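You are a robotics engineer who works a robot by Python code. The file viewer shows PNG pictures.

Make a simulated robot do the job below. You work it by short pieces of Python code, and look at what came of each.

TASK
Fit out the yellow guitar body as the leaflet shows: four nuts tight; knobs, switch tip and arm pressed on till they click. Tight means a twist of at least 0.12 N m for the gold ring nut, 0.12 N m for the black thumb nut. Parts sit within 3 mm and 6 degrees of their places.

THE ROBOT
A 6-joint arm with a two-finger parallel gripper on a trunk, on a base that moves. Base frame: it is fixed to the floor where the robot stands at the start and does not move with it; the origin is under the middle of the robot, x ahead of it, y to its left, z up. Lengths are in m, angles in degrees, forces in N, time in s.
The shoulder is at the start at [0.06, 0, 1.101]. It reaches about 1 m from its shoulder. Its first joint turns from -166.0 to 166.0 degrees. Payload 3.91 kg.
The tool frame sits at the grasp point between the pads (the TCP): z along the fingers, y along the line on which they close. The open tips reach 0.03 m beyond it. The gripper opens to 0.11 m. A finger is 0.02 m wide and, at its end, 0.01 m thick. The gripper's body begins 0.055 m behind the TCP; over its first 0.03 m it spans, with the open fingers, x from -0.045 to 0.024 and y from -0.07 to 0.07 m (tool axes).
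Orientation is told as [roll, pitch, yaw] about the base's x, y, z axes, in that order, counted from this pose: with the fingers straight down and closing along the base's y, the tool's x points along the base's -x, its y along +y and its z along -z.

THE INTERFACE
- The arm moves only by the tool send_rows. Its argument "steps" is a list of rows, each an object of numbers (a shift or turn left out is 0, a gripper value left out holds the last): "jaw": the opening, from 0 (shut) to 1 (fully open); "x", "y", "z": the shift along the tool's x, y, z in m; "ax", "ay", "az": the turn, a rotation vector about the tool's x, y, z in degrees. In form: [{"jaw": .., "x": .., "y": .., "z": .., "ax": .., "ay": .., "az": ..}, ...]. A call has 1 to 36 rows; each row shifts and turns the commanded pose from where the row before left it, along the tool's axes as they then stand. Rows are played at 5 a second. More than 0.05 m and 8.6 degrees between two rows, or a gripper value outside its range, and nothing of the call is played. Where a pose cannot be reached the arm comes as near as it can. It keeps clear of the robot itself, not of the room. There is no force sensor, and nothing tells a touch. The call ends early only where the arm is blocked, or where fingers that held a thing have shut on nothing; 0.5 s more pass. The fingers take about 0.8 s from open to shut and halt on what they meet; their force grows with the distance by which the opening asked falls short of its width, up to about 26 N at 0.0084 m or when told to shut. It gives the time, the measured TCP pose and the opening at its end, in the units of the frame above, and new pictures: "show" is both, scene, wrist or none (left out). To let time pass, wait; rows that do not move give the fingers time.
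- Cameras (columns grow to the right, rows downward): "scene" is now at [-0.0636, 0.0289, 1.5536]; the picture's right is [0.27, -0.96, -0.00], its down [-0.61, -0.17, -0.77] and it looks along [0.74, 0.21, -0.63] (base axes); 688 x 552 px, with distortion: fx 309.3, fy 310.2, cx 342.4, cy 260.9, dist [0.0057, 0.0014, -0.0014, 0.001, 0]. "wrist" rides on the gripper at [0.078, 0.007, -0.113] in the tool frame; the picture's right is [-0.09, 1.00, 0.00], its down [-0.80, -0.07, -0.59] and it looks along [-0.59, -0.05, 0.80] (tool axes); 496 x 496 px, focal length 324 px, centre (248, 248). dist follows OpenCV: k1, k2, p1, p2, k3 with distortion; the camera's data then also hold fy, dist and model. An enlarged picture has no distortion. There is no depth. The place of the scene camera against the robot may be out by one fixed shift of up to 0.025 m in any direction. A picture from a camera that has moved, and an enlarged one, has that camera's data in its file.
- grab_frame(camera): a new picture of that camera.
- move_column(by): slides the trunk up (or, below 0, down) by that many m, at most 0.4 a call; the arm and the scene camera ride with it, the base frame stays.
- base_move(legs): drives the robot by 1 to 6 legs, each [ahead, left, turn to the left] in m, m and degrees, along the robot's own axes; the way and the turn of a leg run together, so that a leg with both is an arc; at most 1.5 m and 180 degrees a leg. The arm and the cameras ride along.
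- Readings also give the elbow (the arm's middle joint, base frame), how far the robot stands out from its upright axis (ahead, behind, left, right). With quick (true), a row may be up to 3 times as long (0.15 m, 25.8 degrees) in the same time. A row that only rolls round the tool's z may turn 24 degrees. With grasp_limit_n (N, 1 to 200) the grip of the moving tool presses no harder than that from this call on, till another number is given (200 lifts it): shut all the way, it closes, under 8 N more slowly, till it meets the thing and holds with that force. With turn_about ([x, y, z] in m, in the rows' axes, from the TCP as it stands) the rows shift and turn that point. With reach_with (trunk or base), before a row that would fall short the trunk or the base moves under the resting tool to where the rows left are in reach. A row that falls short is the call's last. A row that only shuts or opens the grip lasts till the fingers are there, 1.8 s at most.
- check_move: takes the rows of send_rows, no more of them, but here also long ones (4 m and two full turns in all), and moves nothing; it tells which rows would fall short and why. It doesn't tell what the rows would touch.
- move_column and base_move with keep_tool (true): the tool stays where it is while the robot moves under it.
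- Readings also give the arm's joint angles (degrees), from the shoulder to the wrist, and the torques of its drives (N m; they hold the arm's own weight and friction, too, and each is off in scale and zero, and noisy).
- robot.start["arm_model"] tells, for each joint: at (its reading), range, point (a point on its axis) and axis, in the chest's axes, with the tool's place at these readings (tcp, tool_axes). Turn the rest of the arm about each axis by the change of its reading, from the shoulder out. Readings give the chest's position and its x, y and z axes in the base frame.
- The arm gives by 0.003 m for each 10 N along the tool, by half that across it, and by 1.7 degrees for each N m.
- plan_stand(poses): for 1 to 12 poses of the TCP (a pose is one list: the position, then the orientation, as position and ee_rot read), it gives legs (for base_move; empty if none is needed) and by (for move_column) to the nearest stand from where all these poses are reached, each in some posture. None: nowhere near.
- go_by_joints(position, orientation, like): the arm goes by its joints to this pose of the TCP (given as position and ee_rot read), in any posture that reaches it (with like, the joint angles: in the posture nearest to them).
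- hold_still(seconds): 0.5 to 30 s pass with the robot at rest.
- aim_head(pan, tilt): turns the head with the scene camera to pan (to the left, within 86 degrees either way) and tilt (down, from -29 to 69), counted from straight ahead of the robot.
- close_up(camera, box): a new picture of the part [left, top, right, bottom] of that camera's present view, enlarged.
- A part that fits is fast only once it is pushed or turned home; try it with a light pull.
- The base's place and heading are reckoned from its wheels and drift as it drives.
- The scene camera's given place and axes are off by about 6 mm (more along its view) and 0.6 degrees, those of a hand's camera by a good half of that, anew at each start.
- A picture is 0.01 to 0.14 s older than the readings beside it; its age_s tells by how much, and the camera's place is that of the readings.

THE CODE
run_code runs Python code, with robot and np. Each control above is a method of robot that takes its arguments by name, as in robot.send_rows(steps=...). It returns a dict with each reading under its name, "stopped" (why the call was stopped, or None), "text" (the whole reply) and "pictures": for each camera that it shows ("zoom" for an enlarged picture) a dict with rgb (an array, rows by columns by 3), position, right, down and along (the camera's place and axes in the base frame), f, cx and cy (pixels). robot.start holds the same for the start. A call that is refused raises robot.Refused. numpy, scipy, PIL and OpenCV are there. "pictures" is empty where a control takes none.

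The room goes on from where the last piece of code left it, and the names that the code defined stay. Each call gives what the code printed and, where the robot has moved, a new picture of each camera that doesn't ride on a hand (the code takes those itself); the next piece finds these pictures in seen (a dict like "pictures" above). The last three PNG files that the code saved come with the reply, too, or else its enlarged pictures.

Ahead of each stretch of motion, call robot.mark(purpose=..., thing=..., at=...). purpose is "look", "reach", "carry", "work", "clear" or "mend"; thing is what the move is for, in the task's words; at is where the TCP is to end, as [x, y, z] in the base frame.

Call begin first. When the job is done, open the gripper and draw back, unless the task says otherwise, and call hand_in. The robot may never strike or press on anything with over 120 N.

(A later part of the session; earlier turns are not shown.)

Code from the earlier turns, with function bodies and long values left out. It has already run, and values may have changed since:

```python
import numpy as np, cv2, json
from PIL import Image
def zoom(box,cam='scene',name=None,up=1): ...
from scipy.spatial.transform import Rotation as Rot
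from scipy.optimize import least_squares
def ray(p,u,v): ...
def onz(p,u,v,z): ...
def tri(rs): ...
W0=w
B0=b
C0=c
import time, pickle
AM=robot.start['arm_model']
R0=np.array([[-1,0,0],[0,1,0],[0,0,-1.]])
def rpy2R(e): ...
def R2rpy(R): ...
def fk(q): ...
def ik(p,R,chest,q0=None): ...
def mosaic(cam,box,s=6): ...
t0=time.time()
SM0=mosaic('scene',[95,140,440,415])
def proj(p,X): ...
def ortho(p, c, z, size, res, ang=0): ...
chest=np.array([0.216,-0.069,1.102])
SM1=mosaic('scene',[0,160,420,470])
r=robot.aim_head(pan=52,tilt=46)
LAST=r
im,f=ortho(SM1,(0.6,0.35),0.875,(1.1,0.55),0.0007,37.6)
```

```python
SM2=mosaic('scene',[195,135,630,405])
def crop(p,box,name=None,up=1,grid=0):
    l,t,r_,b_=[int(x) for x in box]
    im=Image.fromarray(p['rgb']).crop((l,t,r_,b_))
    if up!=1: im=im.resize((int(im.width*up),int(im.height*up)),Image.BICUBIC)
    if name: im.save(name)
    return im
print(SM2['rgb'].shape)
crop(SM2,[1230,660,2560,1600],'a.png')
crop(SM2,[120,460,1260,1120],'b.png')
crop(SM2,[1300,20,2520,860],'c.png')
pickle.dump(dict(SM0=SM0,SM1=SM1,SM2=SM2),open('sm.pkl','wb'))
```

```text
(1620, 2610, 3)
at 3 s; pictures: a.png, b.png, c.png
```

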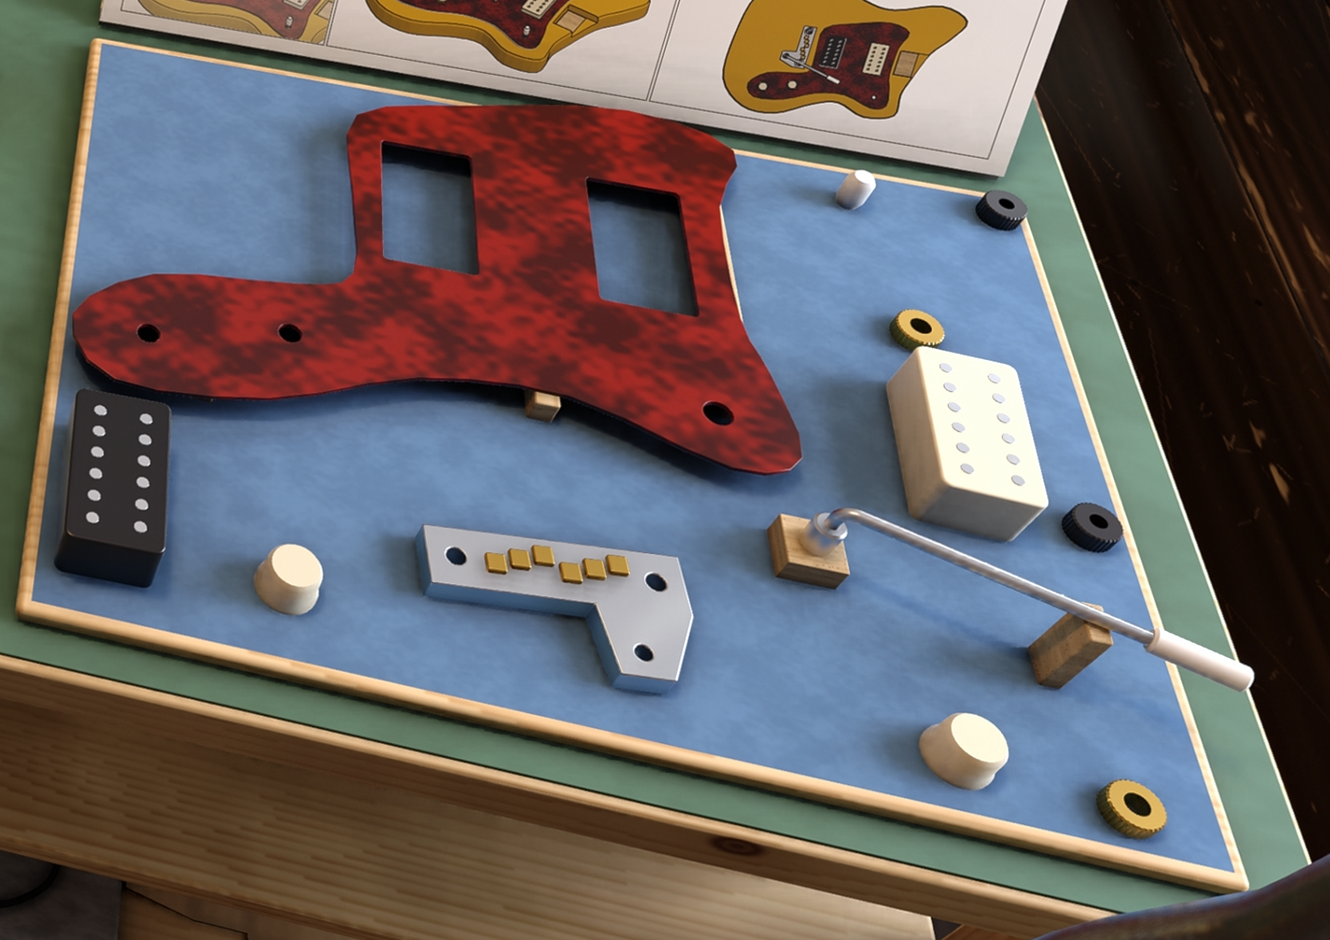

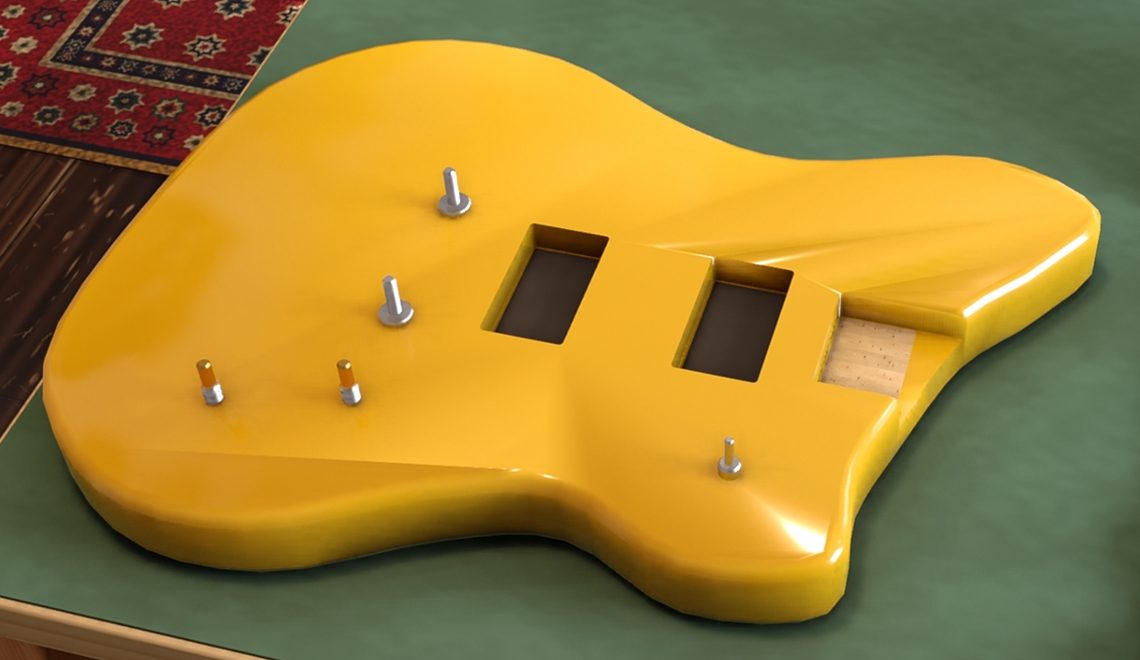

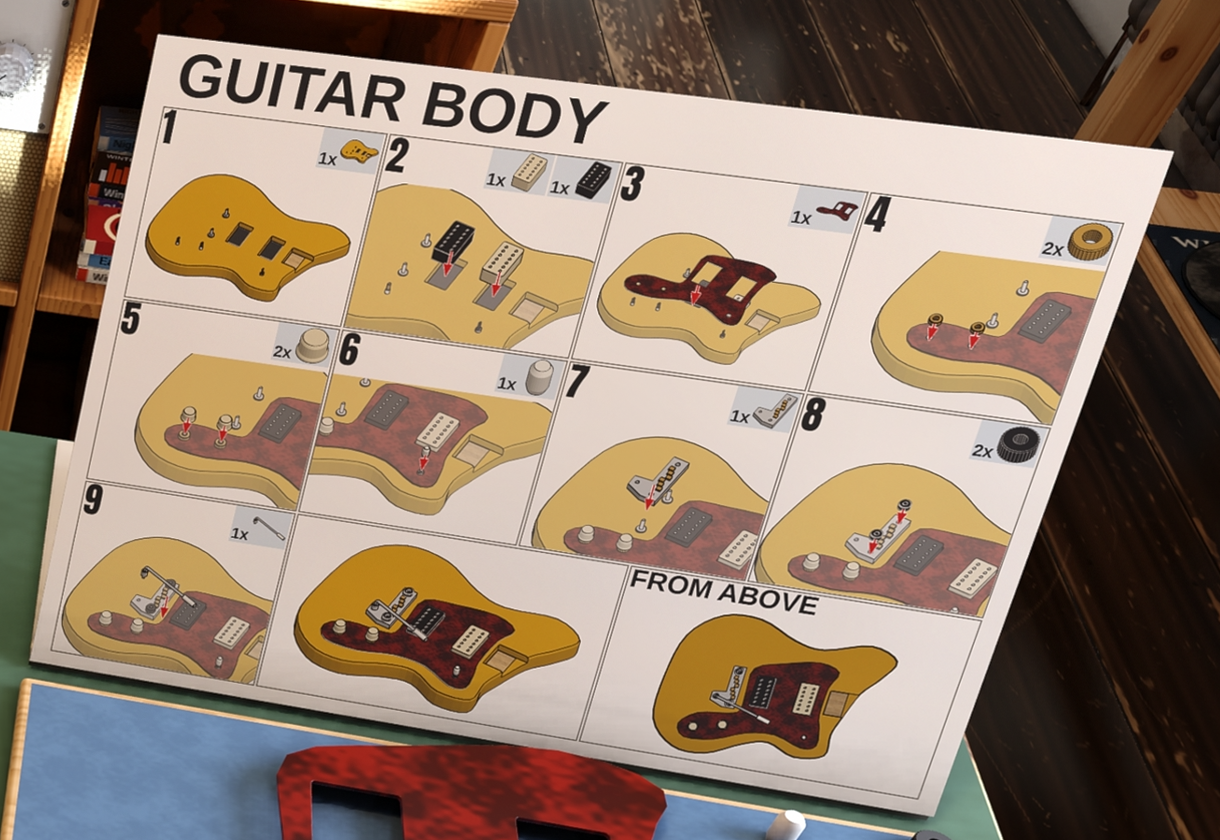

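```python
WF0=mosaic('wrist',[60,190,160,320]); WF1=mosaic('wrist',[350,170,450,300])
im=Image.new('RGB',(1200,780)); im.paste(Image.fromarray(WF0['rgb']),(0,0)); im.paste(Image.fromarray(WF1['rgb']),(600,0))
im=im.point(lambda v:int(255*(v/255)**0.6)); im.resize((1800,1170),Image.BICUBIC).save('a.png')
print({k:v for k,v in WF0.items() if k!='rgb'})
print(LAST['position'],LAST['ee_rot'],LAST['grip_width'],LAST['joint angles'])
```

```text
{'position': array([ 0.5843, -0.2795,  1.2038]), 'right': array([ 0.0864,  0.9963, -0.0006]), 'down': array([ 0.802 , -0.0692,  0.5933]), 'along': array([ 0.591 , -0.0518, -0.805 ]), 'f': 1941.0, 'cx': 1128.0, 'cy': 348.0, 'cam': 'wrist'}
[0.6634, -0.2858, 1.0914] [0.1, 0.1, -0.1] 0.1097 [22.1, 26.6, 0.0, 90.9, 0.0, 62.5, -22.1]
at 3 s; pictures: a.png
```

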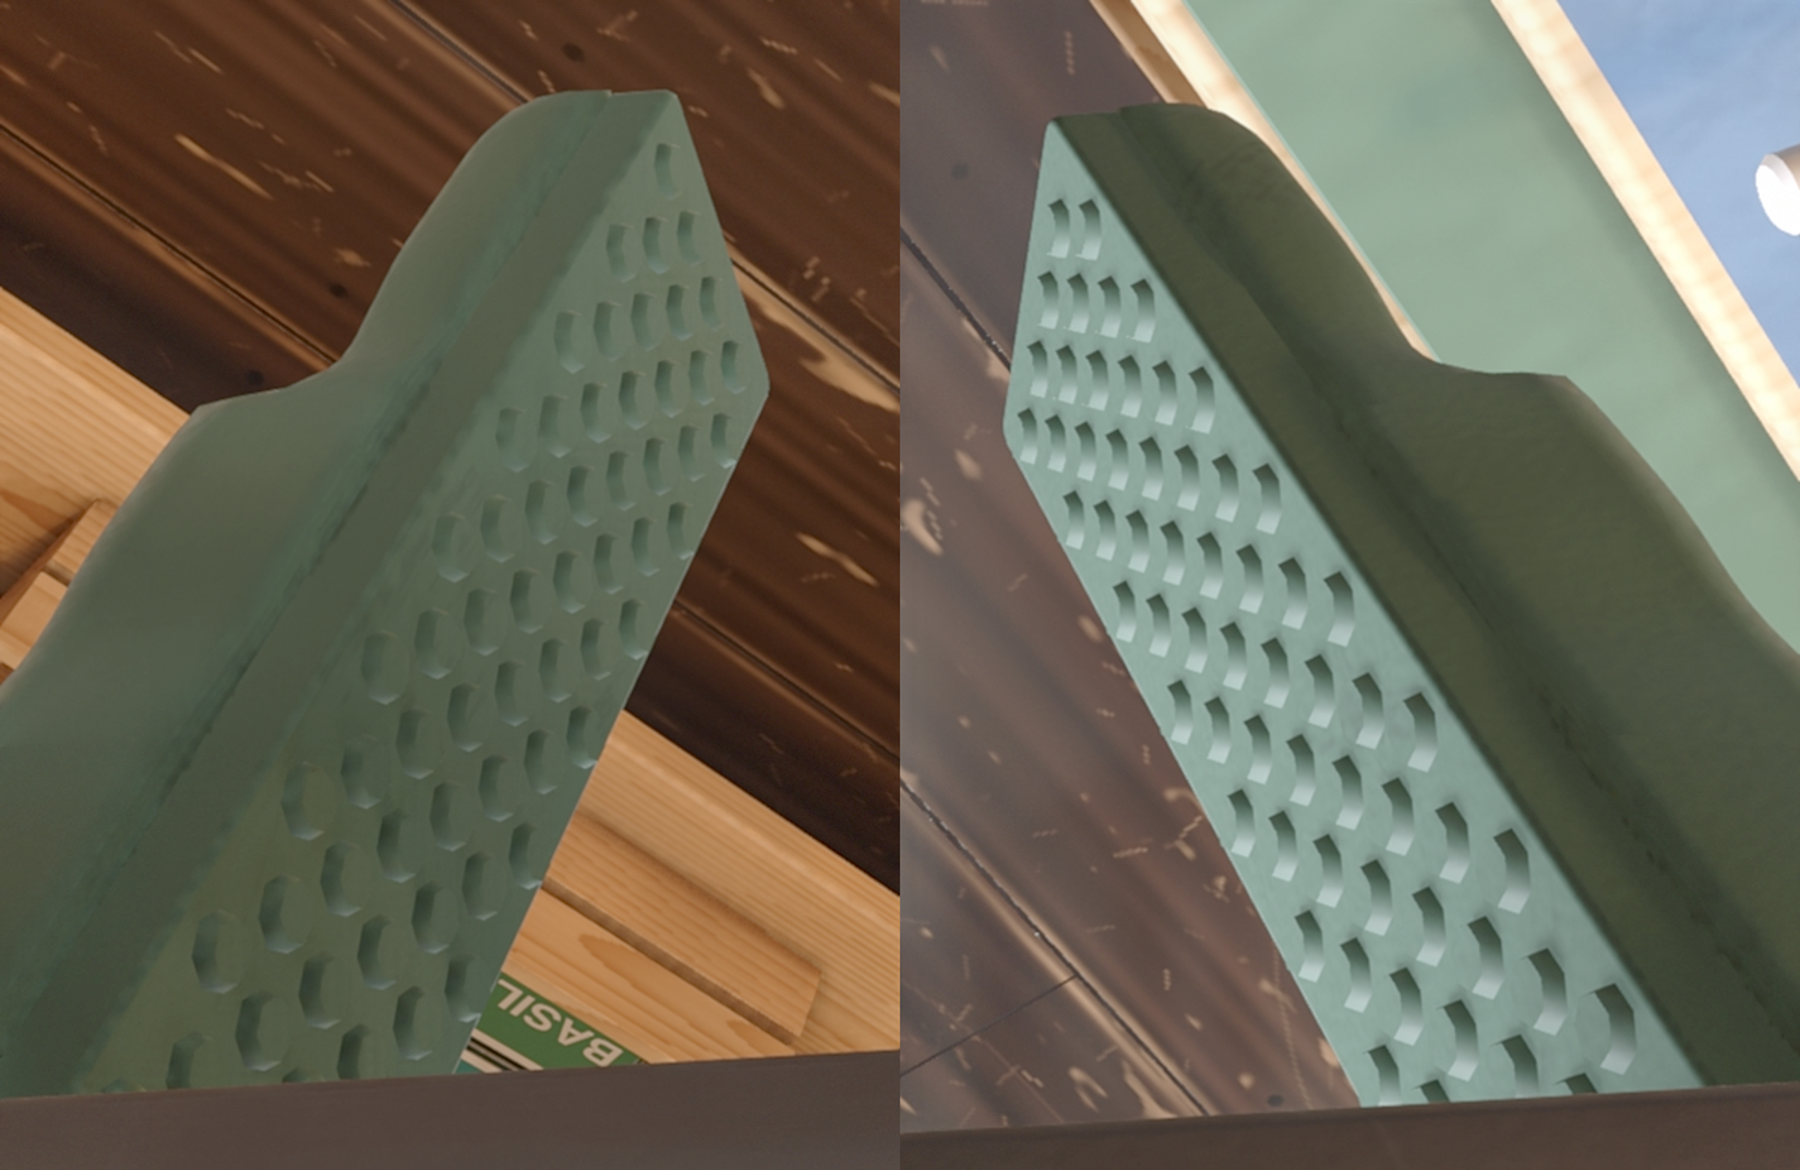

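```python
def camR(p): 
    M=np.stack([p['right'],p['down'],p['along']],1); U,_,Vt=np.linalg.svd(M); return U@Vt
for pic,rd in [(W0,robot.start),(WF0,LAST)]:
    Rt=rpy2R(rd['ee_rot']); print(Rt.T@(pic['position']-np.array(rd['position'])), (Rt.T@camR(pic)).T)
Rt=rpy2R(LAST['ee_rot']); RcN=Rt.T@camR(WF0); tcN=Rt.T@(WF0['position']-np.array(LAST['position']))
def toolray(p,u,v,Rc,tc): 
    return tc, Rc@np.array([(u-p['cx'])/p['f'],(v-p['cy'])/p['f'],1])
FING=[(WF0,-1,[(676,86),(771,390),(75,1095),(455,1072)],0),(WF1,1,[(1047,115),(1002,437),(1703,1085),(1362,1105)],900)]
for p,sg,pts,off in FING:
    for u,v in pts:
        o,d=toolray(p,(u-off)/1.5,v/1.5,RcN,tcN); print(sg,(o+d*(sg*0.05485-o[1])/d[1])*1000)
```

```text
[ 0.0777  0.0075 -0.1124] [[-0.0872  0.9962  0.0012]
 [-0.8017 -0.0695 -0.5937]
 [-0.5913 -0.0527  0.8047]]
[ 0.0793  0.0064 -0.1123] [[-0.0847  0.9964  0.0022]
 [-0.8011 -0.0668 -0.5948]
 [-0.5925 -0.0521  0.8039]]
-1 [  9.7545 -54.85    27.8225]
-1 [ -9.6393 -54.85    27.2207]
-1 [  9.7413 -54.85   -44.4231]
-1 [ -9.4614 -54.85   -25.6523]
1 [10.5447 54.85   25.3694]
1 [-8.5949 54.85   25.1843]
1 [ 10.6214  54.85   -45.4954]
1 [ -8.442   54.85   -26.9741]
at 3 s; pictures: none, as the robot has not moved
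```

```python
from scipy.spatial.transform import Slerp
TA=37.6
eu=np.array([np.cos(np.radians(TA)),np.sin(np.radians(TA)),0]); ev=np.array([-eu[1],eu[0],0]); ez=np.array([0,0,1.])
CMD=dict(p=np.array([0.6635,-0.28585,1.0912]),e=np.array([0.05,0.05,-0.1]),jaw=1.0)
LOG=[]
def rows_from(poses):
    rows=[];p=CMD['p'];R=rpy2R(CMD['e'])
    for s in poses:
        Rn=rpy2R(s[3:6]);d=R.T@(s[:3]-p);a=Rot.from_matrix(R.T@Rn).as_rotvec(degrees=True)
        d[np.abs(d)<1e-9]=0;a[np.abs(a)<1e-7]=0
        rows.append(dict(jaw=float(np.clip(s[6],0,1)),x=float(d[0]),y=float(d[1]),z=float(d[2]),ax=float(a[0]),ay=float(a[1]),az=float(a[2])));p=s[:3];R=Rn
    return rows
def plan(wps,smooth=0.5):
    # wps: dicts p,yaw|e,w(opening m),v
    cur=np.r_[CMD['p'],CMD['e'],CMD['jaw']];T=[0];X=[cur]
    for w in wps:
        n=X[-1].copy()
        if 'p' in w:n[:3]=w['p']
        if 'd' in w:n[:3]+=w['d']
        if 'e' in w:n[3:6]=w['e']
        if 'yaw' in w:n[5]=w['yaw']
        if 'w' in w:n[6]=w['w']/0.11
        dt=max(np.linalg.norm(n[:3]-X[-1][:3])/w.get('v',0.22),np.linalg.norm(n[3:6]-X[-1][3:6])/w.get('om',40),0.05)
        T.append(T[-1]+dt);X.append(n)
    X=np.array(X);tot=T[-1]+smooth;n=max(1,int(np.ceil(tot/0.2-1e-6)))
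    out=[]
    for k in range(1,n+1):
        ts=np.linspace(tot*k/n-smooth,tot*k/n,41)
        out.append([np.interp(ts,T,X[:,j]).mean() for j in range(7)])
    out=np.array(out);out[-1]=X[-1];return out
def play(poses,quiet=False,**kw):
    global LAST
    for i in range(0,len(poses),36):
        ch=poses[i:i+36]
        r=robot.send_rows(steps=rows_from(ch),**kw);LAST=r
        CMD.update(p=ch[-1][:3].copy(),e=ch[-1][3:6].copy(),jaw=float(ch[-1][6]))
        LOG.append((dict(CMD),{k:v for k,v in r.items() if k!='pictures'}))
        if r['stopped']: print('STOPPED',r['text']); return r
    if not quiet: status()
    return r
def status():
    r=LAST
    print('t',r['t'],'pos',r['position'],'err mm',np.round((np.array(r['position'])-CMD['p'])*1000,1),'rot',r['ee_rot'],'cmd',np.round(CMD['e'],2),'w',r['grip_width'],'\n   q',r['joint angles'],'tau',r['joint torques'],'chest z',r['chest position'][2])
def go(*wps,smooth=0.5,**kw): return play(plan(wps,smooth),**kw)
def grip(w,n=1,**kw): return play(np.array([np.r_[CMD['p'],CMD['e'],w/0.11]]*n),**kw)
VIEWS={}
def wview(name,box=[0,0,496,316],s=3):
    p=mosaic('wrist',box,s); p.update(tcp=np.array(LAST['position']),rot=np.array(LAST['ee_rot']),cmd=dict(CMD),q=LAST['joint angles'],gw=LAST['grip_width'],t=LAST['t'])
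    VIEWS[name]=p; return p
cp=onz(SM2,1230+981,660+423,0.89); print(cp)
tgt=np.array([cp[0]-0.01,cp[1]-0.01,1.02])
P=plan([dict(p=tgt,e=[0,0,TA],w=0.07)])
print(robot.check_move(steps=rows_from(P))['text'])
robot.mark(purpose='reach',thing='cream pickup',at=[float(tgt[0]),float(tgt[1]),0.91])
play(P)
v=wview('c1'); Image.fromarray(v['rgb']).save('a.png')
```

```text
[0.8155 0.0267 0.89  ]
every row is in reach
t 6.5 pos [0.8051, 0.0177, 1.0184] err mm [-0.4  1.  -1.6] rot [0.1, 0.3, 37.7] cmd [ 0.   0.  37.6] w 0.0706 
   q [-15.1, 41.8, 0.0, 79.6, 0.0, 58.8, -22.6] tau [0.51, -30.63, 1.28, -5.76, -0.92, -0.17, -0.04] chest z 1.1014
at 7 s; pictures: scene, a.png
```

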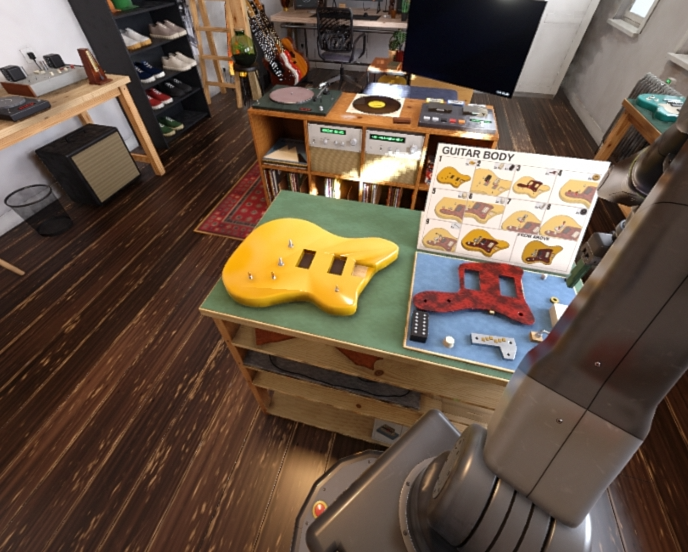

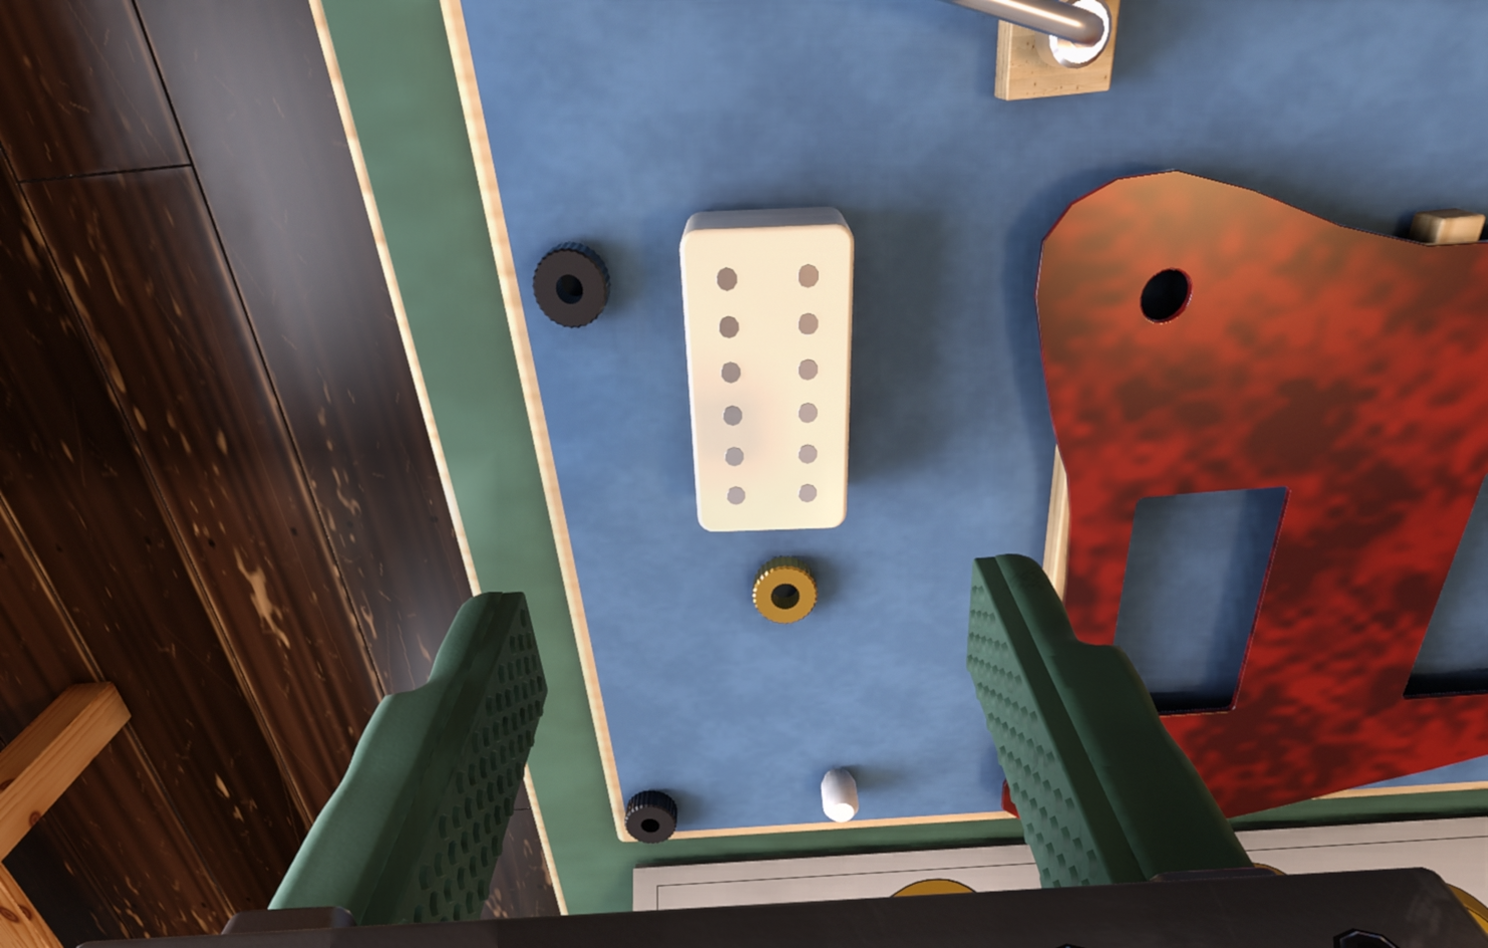

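```python
from scipy import ndimage as ndi
def sample(p,X):
    uv=proj(p,X).astype(np.float32); sh=uv.shape[:-1]
    if 'g' not in p: p['g']=p['rgb'].astype(np.float32)
    uv=uv.reshape(sh[0],-1,2)
    return cv2.remap(p['g'],uv[...,0],uv[...,1],cv2.INTER_LINEAR).reshape(*sh,3)
def edge_along(p,X,N,rng,sign=0,chan=None,sig=1.0):
    # X,N: (n,3); returns offsets of the strongest edge along N and strengths
    px=np.linalg.norm(X.mean(0)-p['position'])/p['f']; st=px/3
    s=np.arange(-rng-4*px,rng+4*px,st)
    I=sample(p,X[:,None,:]+N[:,None,:]*s[None,:,None])
    if chan is not None: I=chan(I)[...,None]
    G=ndi.gaussian_filter1d(I,3*sig,axis=1,order=1)
    m=np.linalg.norm(G,axis=2) if sign==0 else sign*G.sum(2)
    mm=np.where((np.abs(s)<=rng)[None],m,-1e9);k=mm.argmax(1);i=np.arange(len(X))
    a,b,c=m[i,k-1],m[i,k],m[i,k+1];d=np.clip(0.5*(a-c)/np.where(np.abs(a-2*b+c)<1e-9,-1e-9,a-2*b+c),-1,1)
    return s[k]+d*st,b
def circ(p,C,r,rng=None,sign=0,arc=None,fixr=False,chan=None,it=3):
    C=np.array(C,float); rng=rng or 0.4*r
    th=np.radians(np.linspace(0,360,72,endpoint=False) if arc is None else np.concatenate([np.linspace(a,b,40) for a,b in np.reshape(arc,(-1,2))]))
    N=np.stack([np.cos(th),np.sin(th),0*th],1); px=np.linalg.norm(C-p['position'])/p['f']
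    for k in range(it):
        X=C+r*N;o,w=edge_along(p,X,N,rng,sign,chan);E=X+N*o[:,None]
        r0=r
        res=least_squares(lambda x:(np.linalg.norm(E[:,:2]-x[:2],axis=1)-(r0 if fixr else x[2]))/px,[C[0],C[1],r],loss='cauchy',f_scale=0.7,x_scale=px)
        C[:2]=res.x[:2];r=r0 if fixr else res.x[2];rng=max(rng*0.6,2*px)
    return C,r,float(np.median(np.abs(res.fun))),E
def show_fit(p,Es,pad=25,size=300):
    tiles=[]
    for E in Es:
        uv=proj(p,E);c=(uv.min(0)+uv.max(0))/2;h=(uv.max(0)-uv.min(0)).max()/2+pad
        k=size/(2*h);M=np.array([[k,0,size/2-k*c[0]],[0,k,size/2-k*c[1]]])
        t=cv2.warpAffine(p['rgb'],M,(size,size),flags=cv2.INTER_CUBIC)
        for q in (uv-c)*k+size/2: cv2.circle(t,(int(round(q[0])),int(round(q[1]))),1,(0,255,0),-1)
        tiles.append(t)
    return tiles
def sheet(tiles,name,cols=5):
    h,w=tiles[0].shape[:2];rows=(len(tiles)+cols-1)//cols;o=np.zeros((rows*h,min(cols,len(tiles))*w,3),np.uint8)
    for i,t in enumerate(tiles): o[i//cols*h:i//cols*h+h,i%cols*w:i%cols*w+w]=t
    Image.fromarray(o).save(name)
v=VIEWS['c1']
pairs={'cr0':((727,279),(1018,481)),'cr5':((736,495),(993,378)),'cr6':((808,276),(966,469)),'cr11':((808,493),(945,368)),'tn1':((569,290),(1098,522)),'tn2':((650,825),(1006,204)),'gn1':((785,596),(920,326)),'pg3':((1166,295),(717,412)),'tip':((844,812),(864,177))}
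for k,(a_,b_) in pairs.items():
    print(k,tri([ray(v,*a_),ray(SM2,b_[0]+1230,b_[1]+660)]))
```

```text
cr0 (array([ 0.7768, -0.0005,  0.9099]), [0.004994475728792453, 0.004994475728792473])
cr5 (array([0.8174, 0.028 , 0.9092]), [0.0064138292447685485, 0.006413829244768506])
cr6 (array([0.7677, 0.0144, 0.9079]), [0.005506372449567689, 0.00550637244956765])
cr11 (array([0.8085, 0.0429, 0.9072]), [0.006420246161745621, 0.006420246161745655])
tn1 (array([ 0.8   , -0.0287,  0.8945]), [0.004277209613311128, 0.004277209613311129])
tn2 (array([0.9445, 0.0718, 0.884 ]), [0.007846268653648531, 0.007846268653648453])
gn1 (array([0.8442, 0.0611, 0.8862]), [0.0070781115646401495, 0.0070781115646402866])
pg3 (array([0.7294, 0.0911, 0.8901]), [0.007002992689811673, 0.0070029926898115945])
tip (array([0.9002, 0.1204, 0.8907]), [0.0077269938446643885, 0.007726993844664307])
at 7 s; pictures: none, as the robot has not moved
```

```python
OBS={}  # (view,point)->normalised xy, sigma
RAD={}
def nxy(p,X):
    uv=proj(p,X); return np.array([(uv[0]-p['cx'])/p['f'],(uv[1]-p['cy'])/p['f']])
def addc(vn,p,name,C,r,sig=0.3,**kw):
    C2,r2,e,E=circ(p,C,r,**kw); OBS[(vn,name)]=(nxy(p,C2),sig/p['f']); RAD[(vn,name)]=r2/np.linalg.norm(C2-p['position']); return E,C2,r2,e
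def quad(p,corners,rng=0.002,trim=0.12,signs=[0]*4,chan=None,it=2,spans=None):
    Cn=np.array(corners,float);px=np.linalg.norm(Cn.mean(0)-p['position'])/p['f']
    for k in range(it):
        L=[];Es=[]
        for i in range(len(Cn)):
            a,b=Cn[i],Cn[(i+1)%len(Cn)];d=(b-a)/np.linalg.norm(b-a);n=np.array([d[1],-d[0],0])
            if n@(a-Cn.mean(0))<0:n=-n
            sp=(trim,1-trim) if spans is None or spans[i] is None else spans[i]
            t=np.linspace(*sp,40);X=a+t[:,None]*(b-a);o,w=edge_along(p,X,np.tile(n,(40,1)),rng if k==0 else max(rng/2.5,2*px),signs[i],chan)
            f=least_squares(lambda x:(o-x[0]-x[1]*t)/px,[np.median(o),0],loss='cauchy',f_scale=0.5,x_scale=px).x
            L.append((a+n*f[0],b+n*(f[0]+f[1])));Es.append(X+o[:,None]*n)
        new=[]
        for i in range(len(Cn)):
            (a,b),(c,d)=L[i-1],L[i];s=np.linalg.lstsq(np.stack([b-a,c-d],1),c-a,rcond=None)[0];new.append(a+s[0]*(b-a))
        Cn=np.array(new)
    return Cn,np.vstack(Es)
def addq(vn,p,name,corners,sig=0.3,**kw):
    Cn,E=quad(p,corners,**kw)
    for i,c in enumerate(Cn): OBS[(vn,f'{name}{i}')]=(nxy(p,c),sig/p['f'])
    return E,Cn
_,f0=ortho(SM0,(0.6,0.4),0.875,(1.1,0.55),0.0007,36.7);_,f1=ortho(SM1,(0.6,0.35),0.875,(1.1,0.55),0.0007,37.6)
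f2=lambda u,v_:onz(SM2,u+1230,v_+660,0.875); f2b=lambda u,v_:onz(SM2,u+120,v_+460,0.875); fc=lambda u,v_:onz(VIEWS['c1'],u,v_,0.88)
def dots(pre,f,a,b,c,d):
    return [(f'{pre}{i}',f(*a)+(f(*b)-f(*a))*i/5,0.0025) for i in range(6)]+[(f'{pre}{i+6}',f(*c)+(f(*d)-f(*c))*i/5,0.0025) for i in range(6)]
RR=dict(pg1=.0048,pg2=.0048,pg3=.0058,b1=.004,b2=.004,b3=.0036,gn1=.004,gn2=.004,tn1=.0033,tn2=.0033,kn1=.009,kn2=.009)
L={'S0':(SM0,dots('bk',f0,(931,635),(927,558),(903,636),(900,559))+[(k,f0(*x),RR[k]) for k,x in dict(pg1=(920,495),pg2=(1007,470),pg3=(1264,463),b1=(1104,611),b2=(1214,598),b3=(1203,646),gn1=(1395,359),tn2=(1471,231),tn1=(1468,486)).items()]),
'S1':(SM1,dots('bk',f1,(851,608),(850,531),(824,608),(822,531))+dots('cr',f1,(1355,446),(1359,368),(1328,445),(1333,367))+[(k,f1(*x),RR[k]) for k,x in dict(pg1=(849,464),pg2=(936,441),pg3=(1192,439),b1=(1032,581),b2=(1142,570),b3=(1130,618),gn1=(1328,335),tn2=(1405,209),tn1=(1398,464)).items()]),
'S2':(SM2,dots('bk',f2,(140,526),(146,419),(92,517),(100,410))+dots('cr',f2,(1018,481),(993,378),(966,469),(945,368))+[(k,f2(*x),RR[k]) for k,x in dict(pg1=(148,333),pg2=(290,333),pg3=(717,412),b1=(455,555),b2=(656,581),b3=(643,652),gn1=(920,326),gn2=(1137,804),tn2=(1006,204),tn1=(1098,522)).items()]),
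'c1':(VIEWS['c1'],dots('cr',fc,(727,279),(736,495),(808,276),(808,493))+[(k,fc(*x),RR[k]) for k,x in dict(pg3=(1166,295),gn1=(785,596),tn2=(650,825),tn1=(569,290)).items()]),
'W0':(B0,[('b3',onz(B0,431,154,0.87),.0036),('b2',onz(B0,447,267,.87),.004)])}
tiles=[]
for vn,(p,l) in L.items():
    for name,C,r in l:
        E,C2,r2,e=addc(vn,p,name,C,r,sig=0.25 if name[:2] in('bk','cr') else 0.5)
        if name[:2] not in('bk','cr') or name[2:]=='0': tiles+=show_fit(p,[E],pad=8,size=160)
E,*_=addc('W0',C0,'gn2',onz(C0,262,337,0.87),0.004,sig=0.7); tiles+=show_fit(C0,[E],pad=8,size=160)
sheet(tiles,'a.png',9)
tiles=[]
# corner order: near-left, near-right, far-right, far-left (bench frame)
Q={'S0':(SM0,f0,dict(pA=[(385,455),(443,454),(441,343),(381,344)],pB=[(526,453),(583,452),(581,341),(521,342)],wA=[(1065,391),(1125,390),(1124,281),(1064,282)],wB=[(1201,389),(1260,388),(1259,279),(1199,281)])),
'S1':(SM1,f1,dict(pA=[(305,421),(365,421),(365,310),(304,310)],pB=[(445,421),(505,421),(504,310),(444,310)],wA=[(996,363),(1056,363),(1056,254),(996,254)],wB=[(1131,364),(1191,364),(1191,254),(1131,254)])),
'S2':(SM2,f2b,dict(pA=[(480,330),(562,345),(610,236),(533,223)],pB=[(670,367),(757,384),(795,270),(713,256)])),
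'S2 ':(SM2,f2,dict(wA=[(383,257),(480,275),(471,156),(381,140)],wB=[(600,298),(700,318),(680,194),(586,177)])),
'c1':(VIEWS['c1'],fc,dict(wB=[(1291,487),(1137,497),(1104,718),(1236,712)]))}
for vn,(p,f,d) in Q.items():
    for k,cs in d.items():
        sp=[None,(0.1,0.6),(0.55,0.9),None] if vn=='c1' else None
        E,Cn=addq(vn.strip(),p,k,[f(*c) for c in cs],sig=0.5,rng=0.0012,spans=sp); tiles+=show_fit(p,[E],pad=8,size=300)
sheet(tiles,'b.png',5)
```

```text
at 7 s; pictures: a.png, b.png
```

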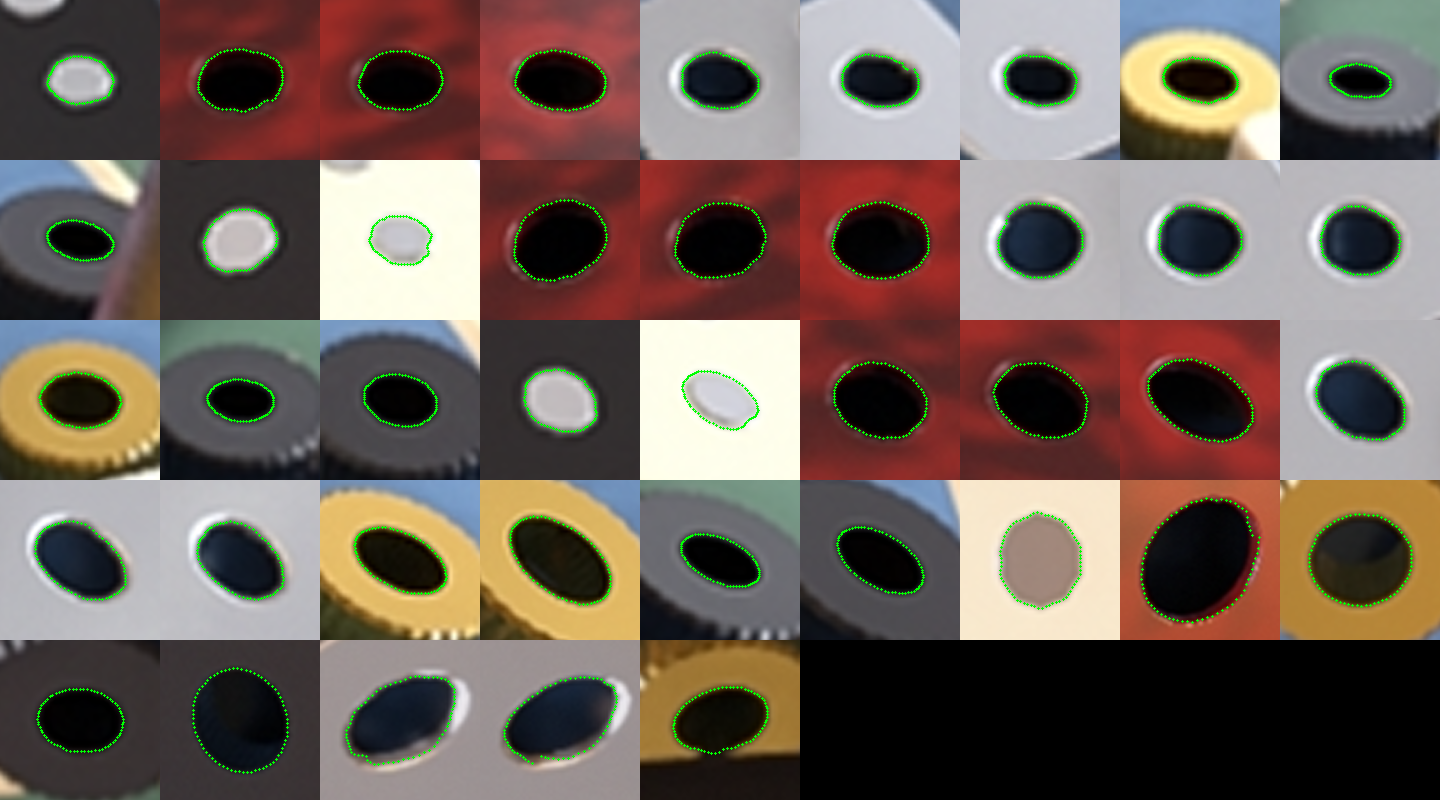

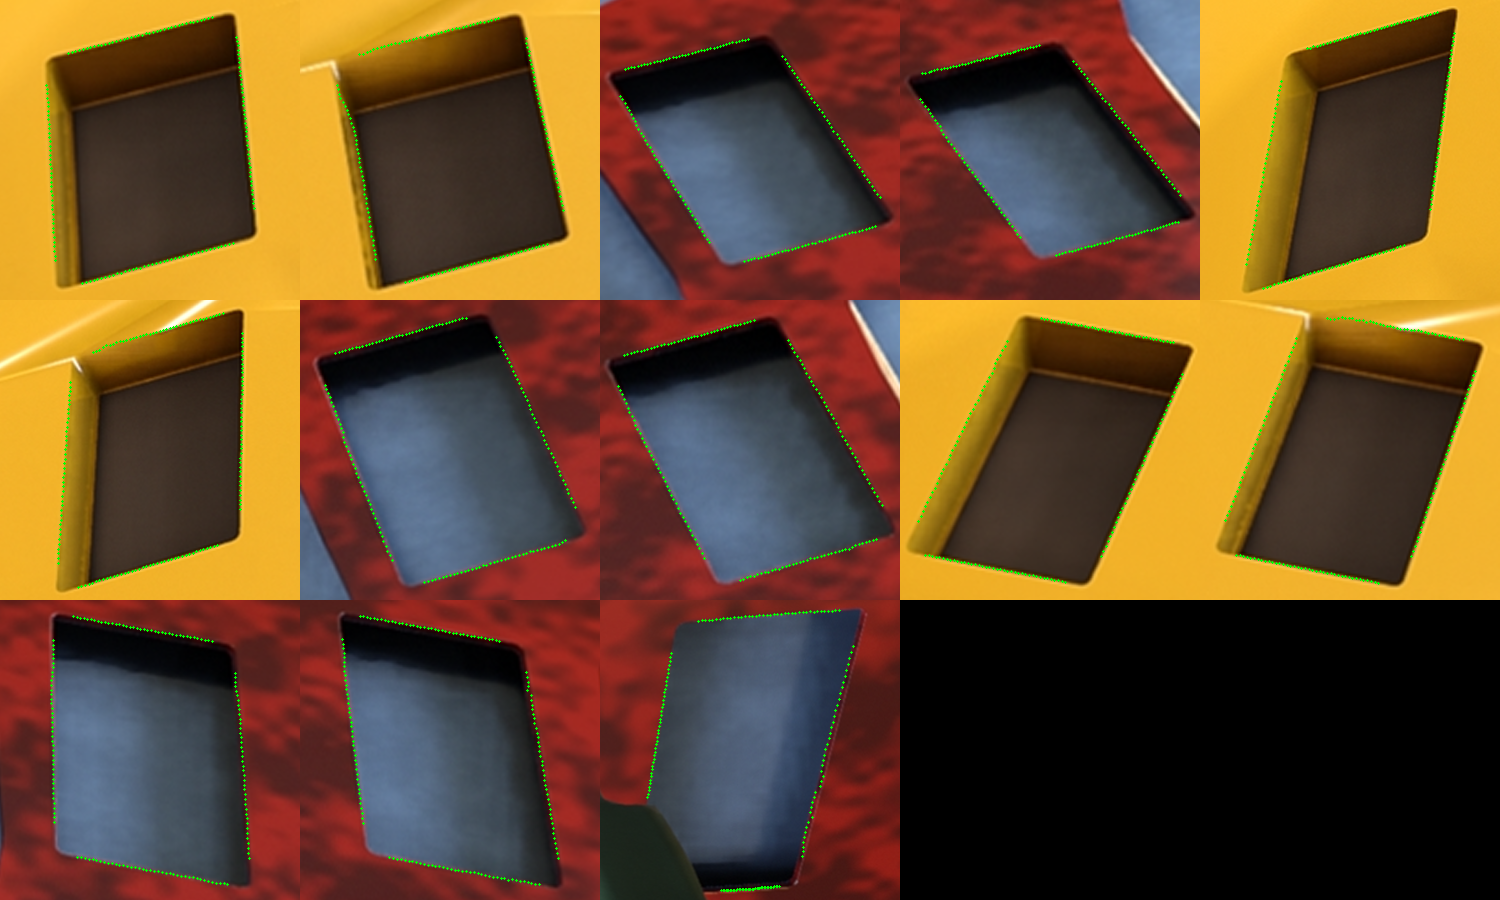

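```python
OBS.pop(('S0','pB0'));OBS.pop(('S0','pB3'))
RcN=Rot.from_matrix([rpy2R(robot.start['ee_rot']).T@camR(W0),RcN,rpy2R(VIEWS['c1']['rot']).T@camR(VIEWS['c1'])]).mean().as_matrix()
tcN=np.array([0.0783,0.007,-0.1126])
MOUNT=dict(R=RcN.copy(),t=np.array([0.0788,0.0068,-0.1087]))
def as_tool(p,M=None):
    M=M or MOUNT; q=dict(p); q.update(position=M['t'],right=M['R'][:,0],down=M['R'][:,1],along=M['R'][:,2]); return q
FOBS=[]
def fingers(p,w,sides=(-1,1),tag=None,rng=0.0012,zlo=-0.018):
    q=as_tool(p);Es=[]
    for sg in sides:
        y=sg*w/2
        for kind,a,b,n in [('near',(0.0097,y,zlo),(0.0097,y,0.026),(1,0,0)),('far',(-0.0097,y,zlo),(-0.0097,y,0.026),(1,0,0)),('tip',(-0.007,y,0.03),(0.007,y,0.03),(0,0.4,0))]:
            t=np.linspace(0,1,14);X=np.array(a)+t[:,None]*(np.array(b)-np.array(a));N=np.tile(np.array(n,float),(14,1))
            o,s=edge_along(q,X,N,rng);E=X+N*o[:,None];Es.append(E)
            FOBS.append((tag,w,sg,kind,np.array([nxy(q,e) for e in E])))
    return show_fit(q,[np.vstack(Es)],size=700)
t=fingers(WF0,0.1097,(-1,),'f0')+fingers(WF1,0.1097,(1,),'f0')
FC=mosaic('wrist',[112,178,372,312]); t+=fingers(FC,0.0703,(-1,),'f1')+fingers(FC,0.0703,(1,),'f1')
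sheet(t,'a.png',2)
```

```text
at 7 s; pictures: a.png
```

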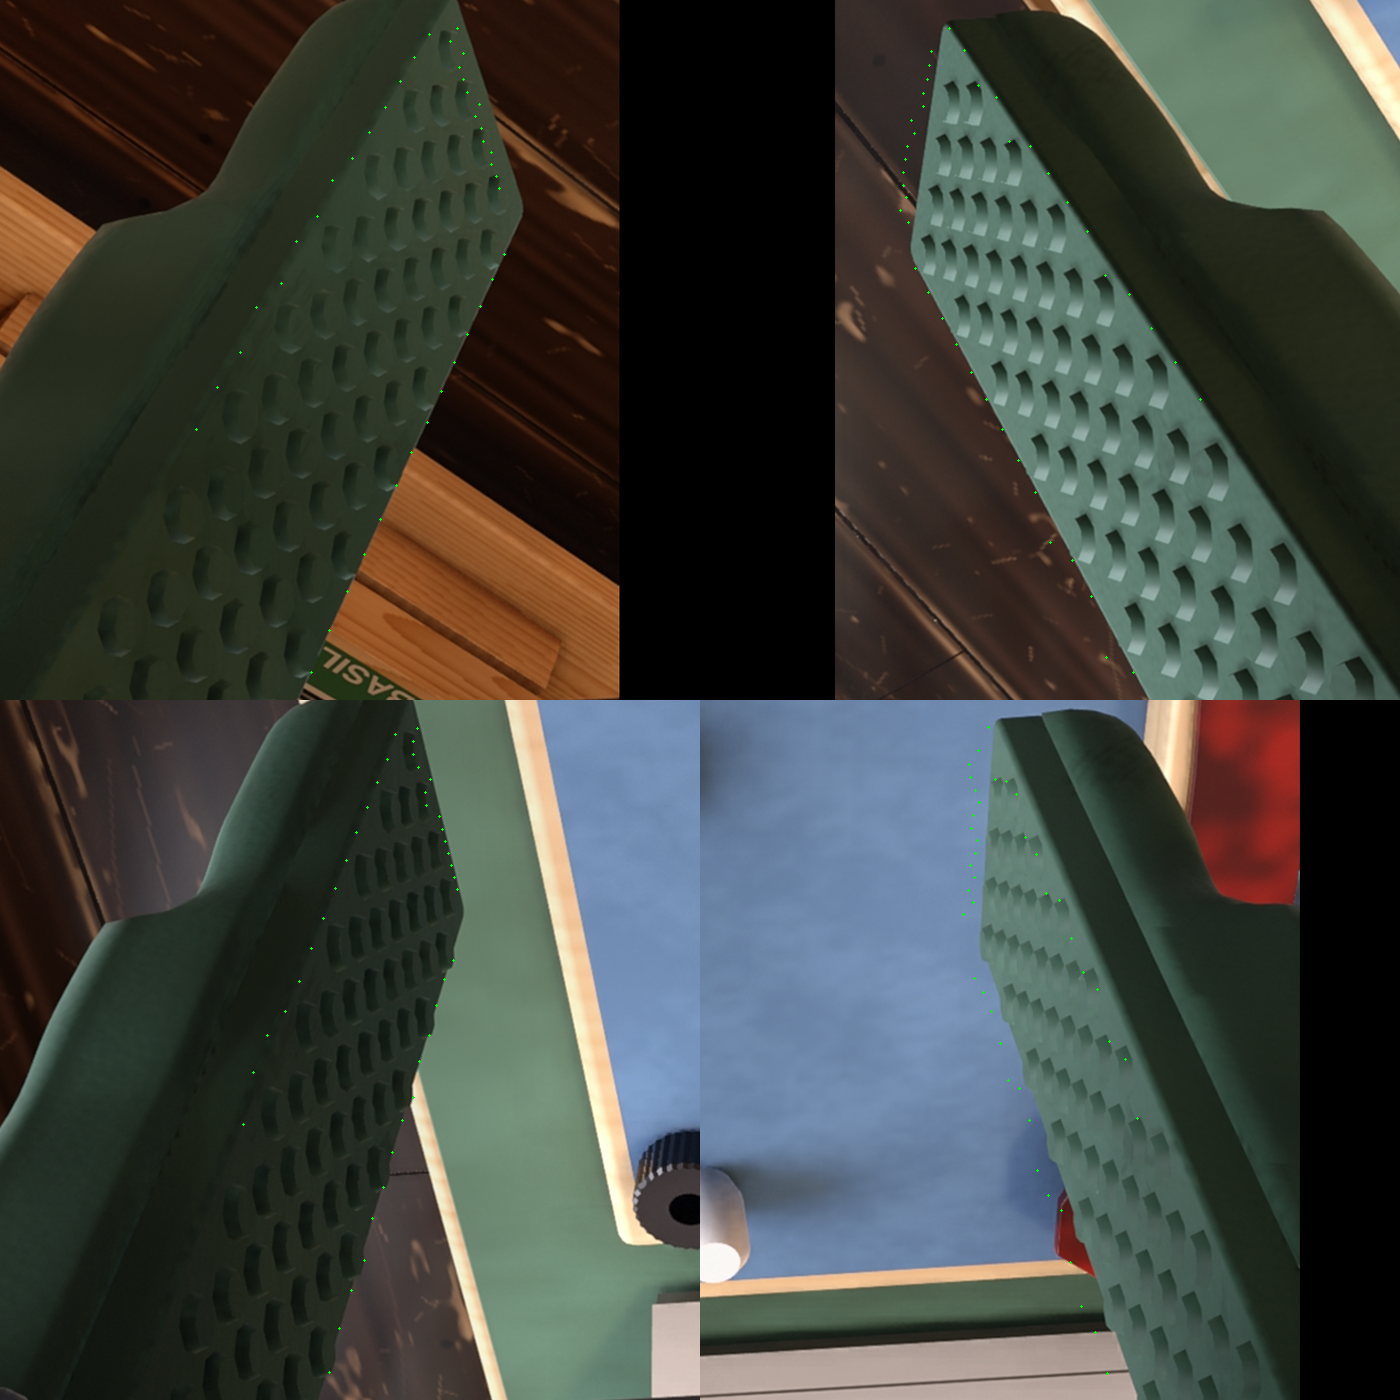

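```python
v=VIEWS['c1']
pts=[(WF0,-1,.1097,1,(676/1.5,86/1.5)),(WF0,-1,.1097,-1,(771/1.5,390/1.5)),(WF1,1,.1097,1,(147/1.5,115/1.5)),(WF1,1,.1097,-1,(102/1.5,437/1.5)),
(v,-1,.0705,1,(524,591)),(v,-1,.0705,-1,(548,694)),(v,1,.0705,1,(973,557)),(v,1,.0705,-1,(966,665))]
def fr(x):
    o=[]
    for p,sg,w_,sx,uv in pts:
        o+=list(proj(as_tool(p,dict(R=RcN,t=x[:3])),[sx*x[4],sg*(w_/2+x[3]),0.03])-uv)
    return o
res=least_squares(fr,[.078,.007,-.112,0,.0097]);print(res.x*1000,res.fun)
MOUNT['t']=res.x[:3];PD=res.x[3]
FOBS=[]
t=fingers(WF0,0.1097+2*PD,(-1,),'f0',rng=0.0008)+fingers(WF1,0.1097+2*PD,(1,),'f0',rng=0.0008)+fingers(FC,0.0705+2*PD,(-1,),'f1',rng=0.0008)+fingers(FC,0.0705+2*PD,(1,),'f1',rng=0.0008)
sheet(t,'a.png',2)
```

```text
[  79.8039    5.9962 -110.4763    0.6643    9.8732] [-1.2843  4.8565  1.9416  3.3241 -0.112  -4.0647 -0.5009 -2.6197 -0.492   0.7173  0.7334 -0.4516 -0.4456 -0.7237  0.4381 -2.0498]
at 7 s; pictures: a.png
```

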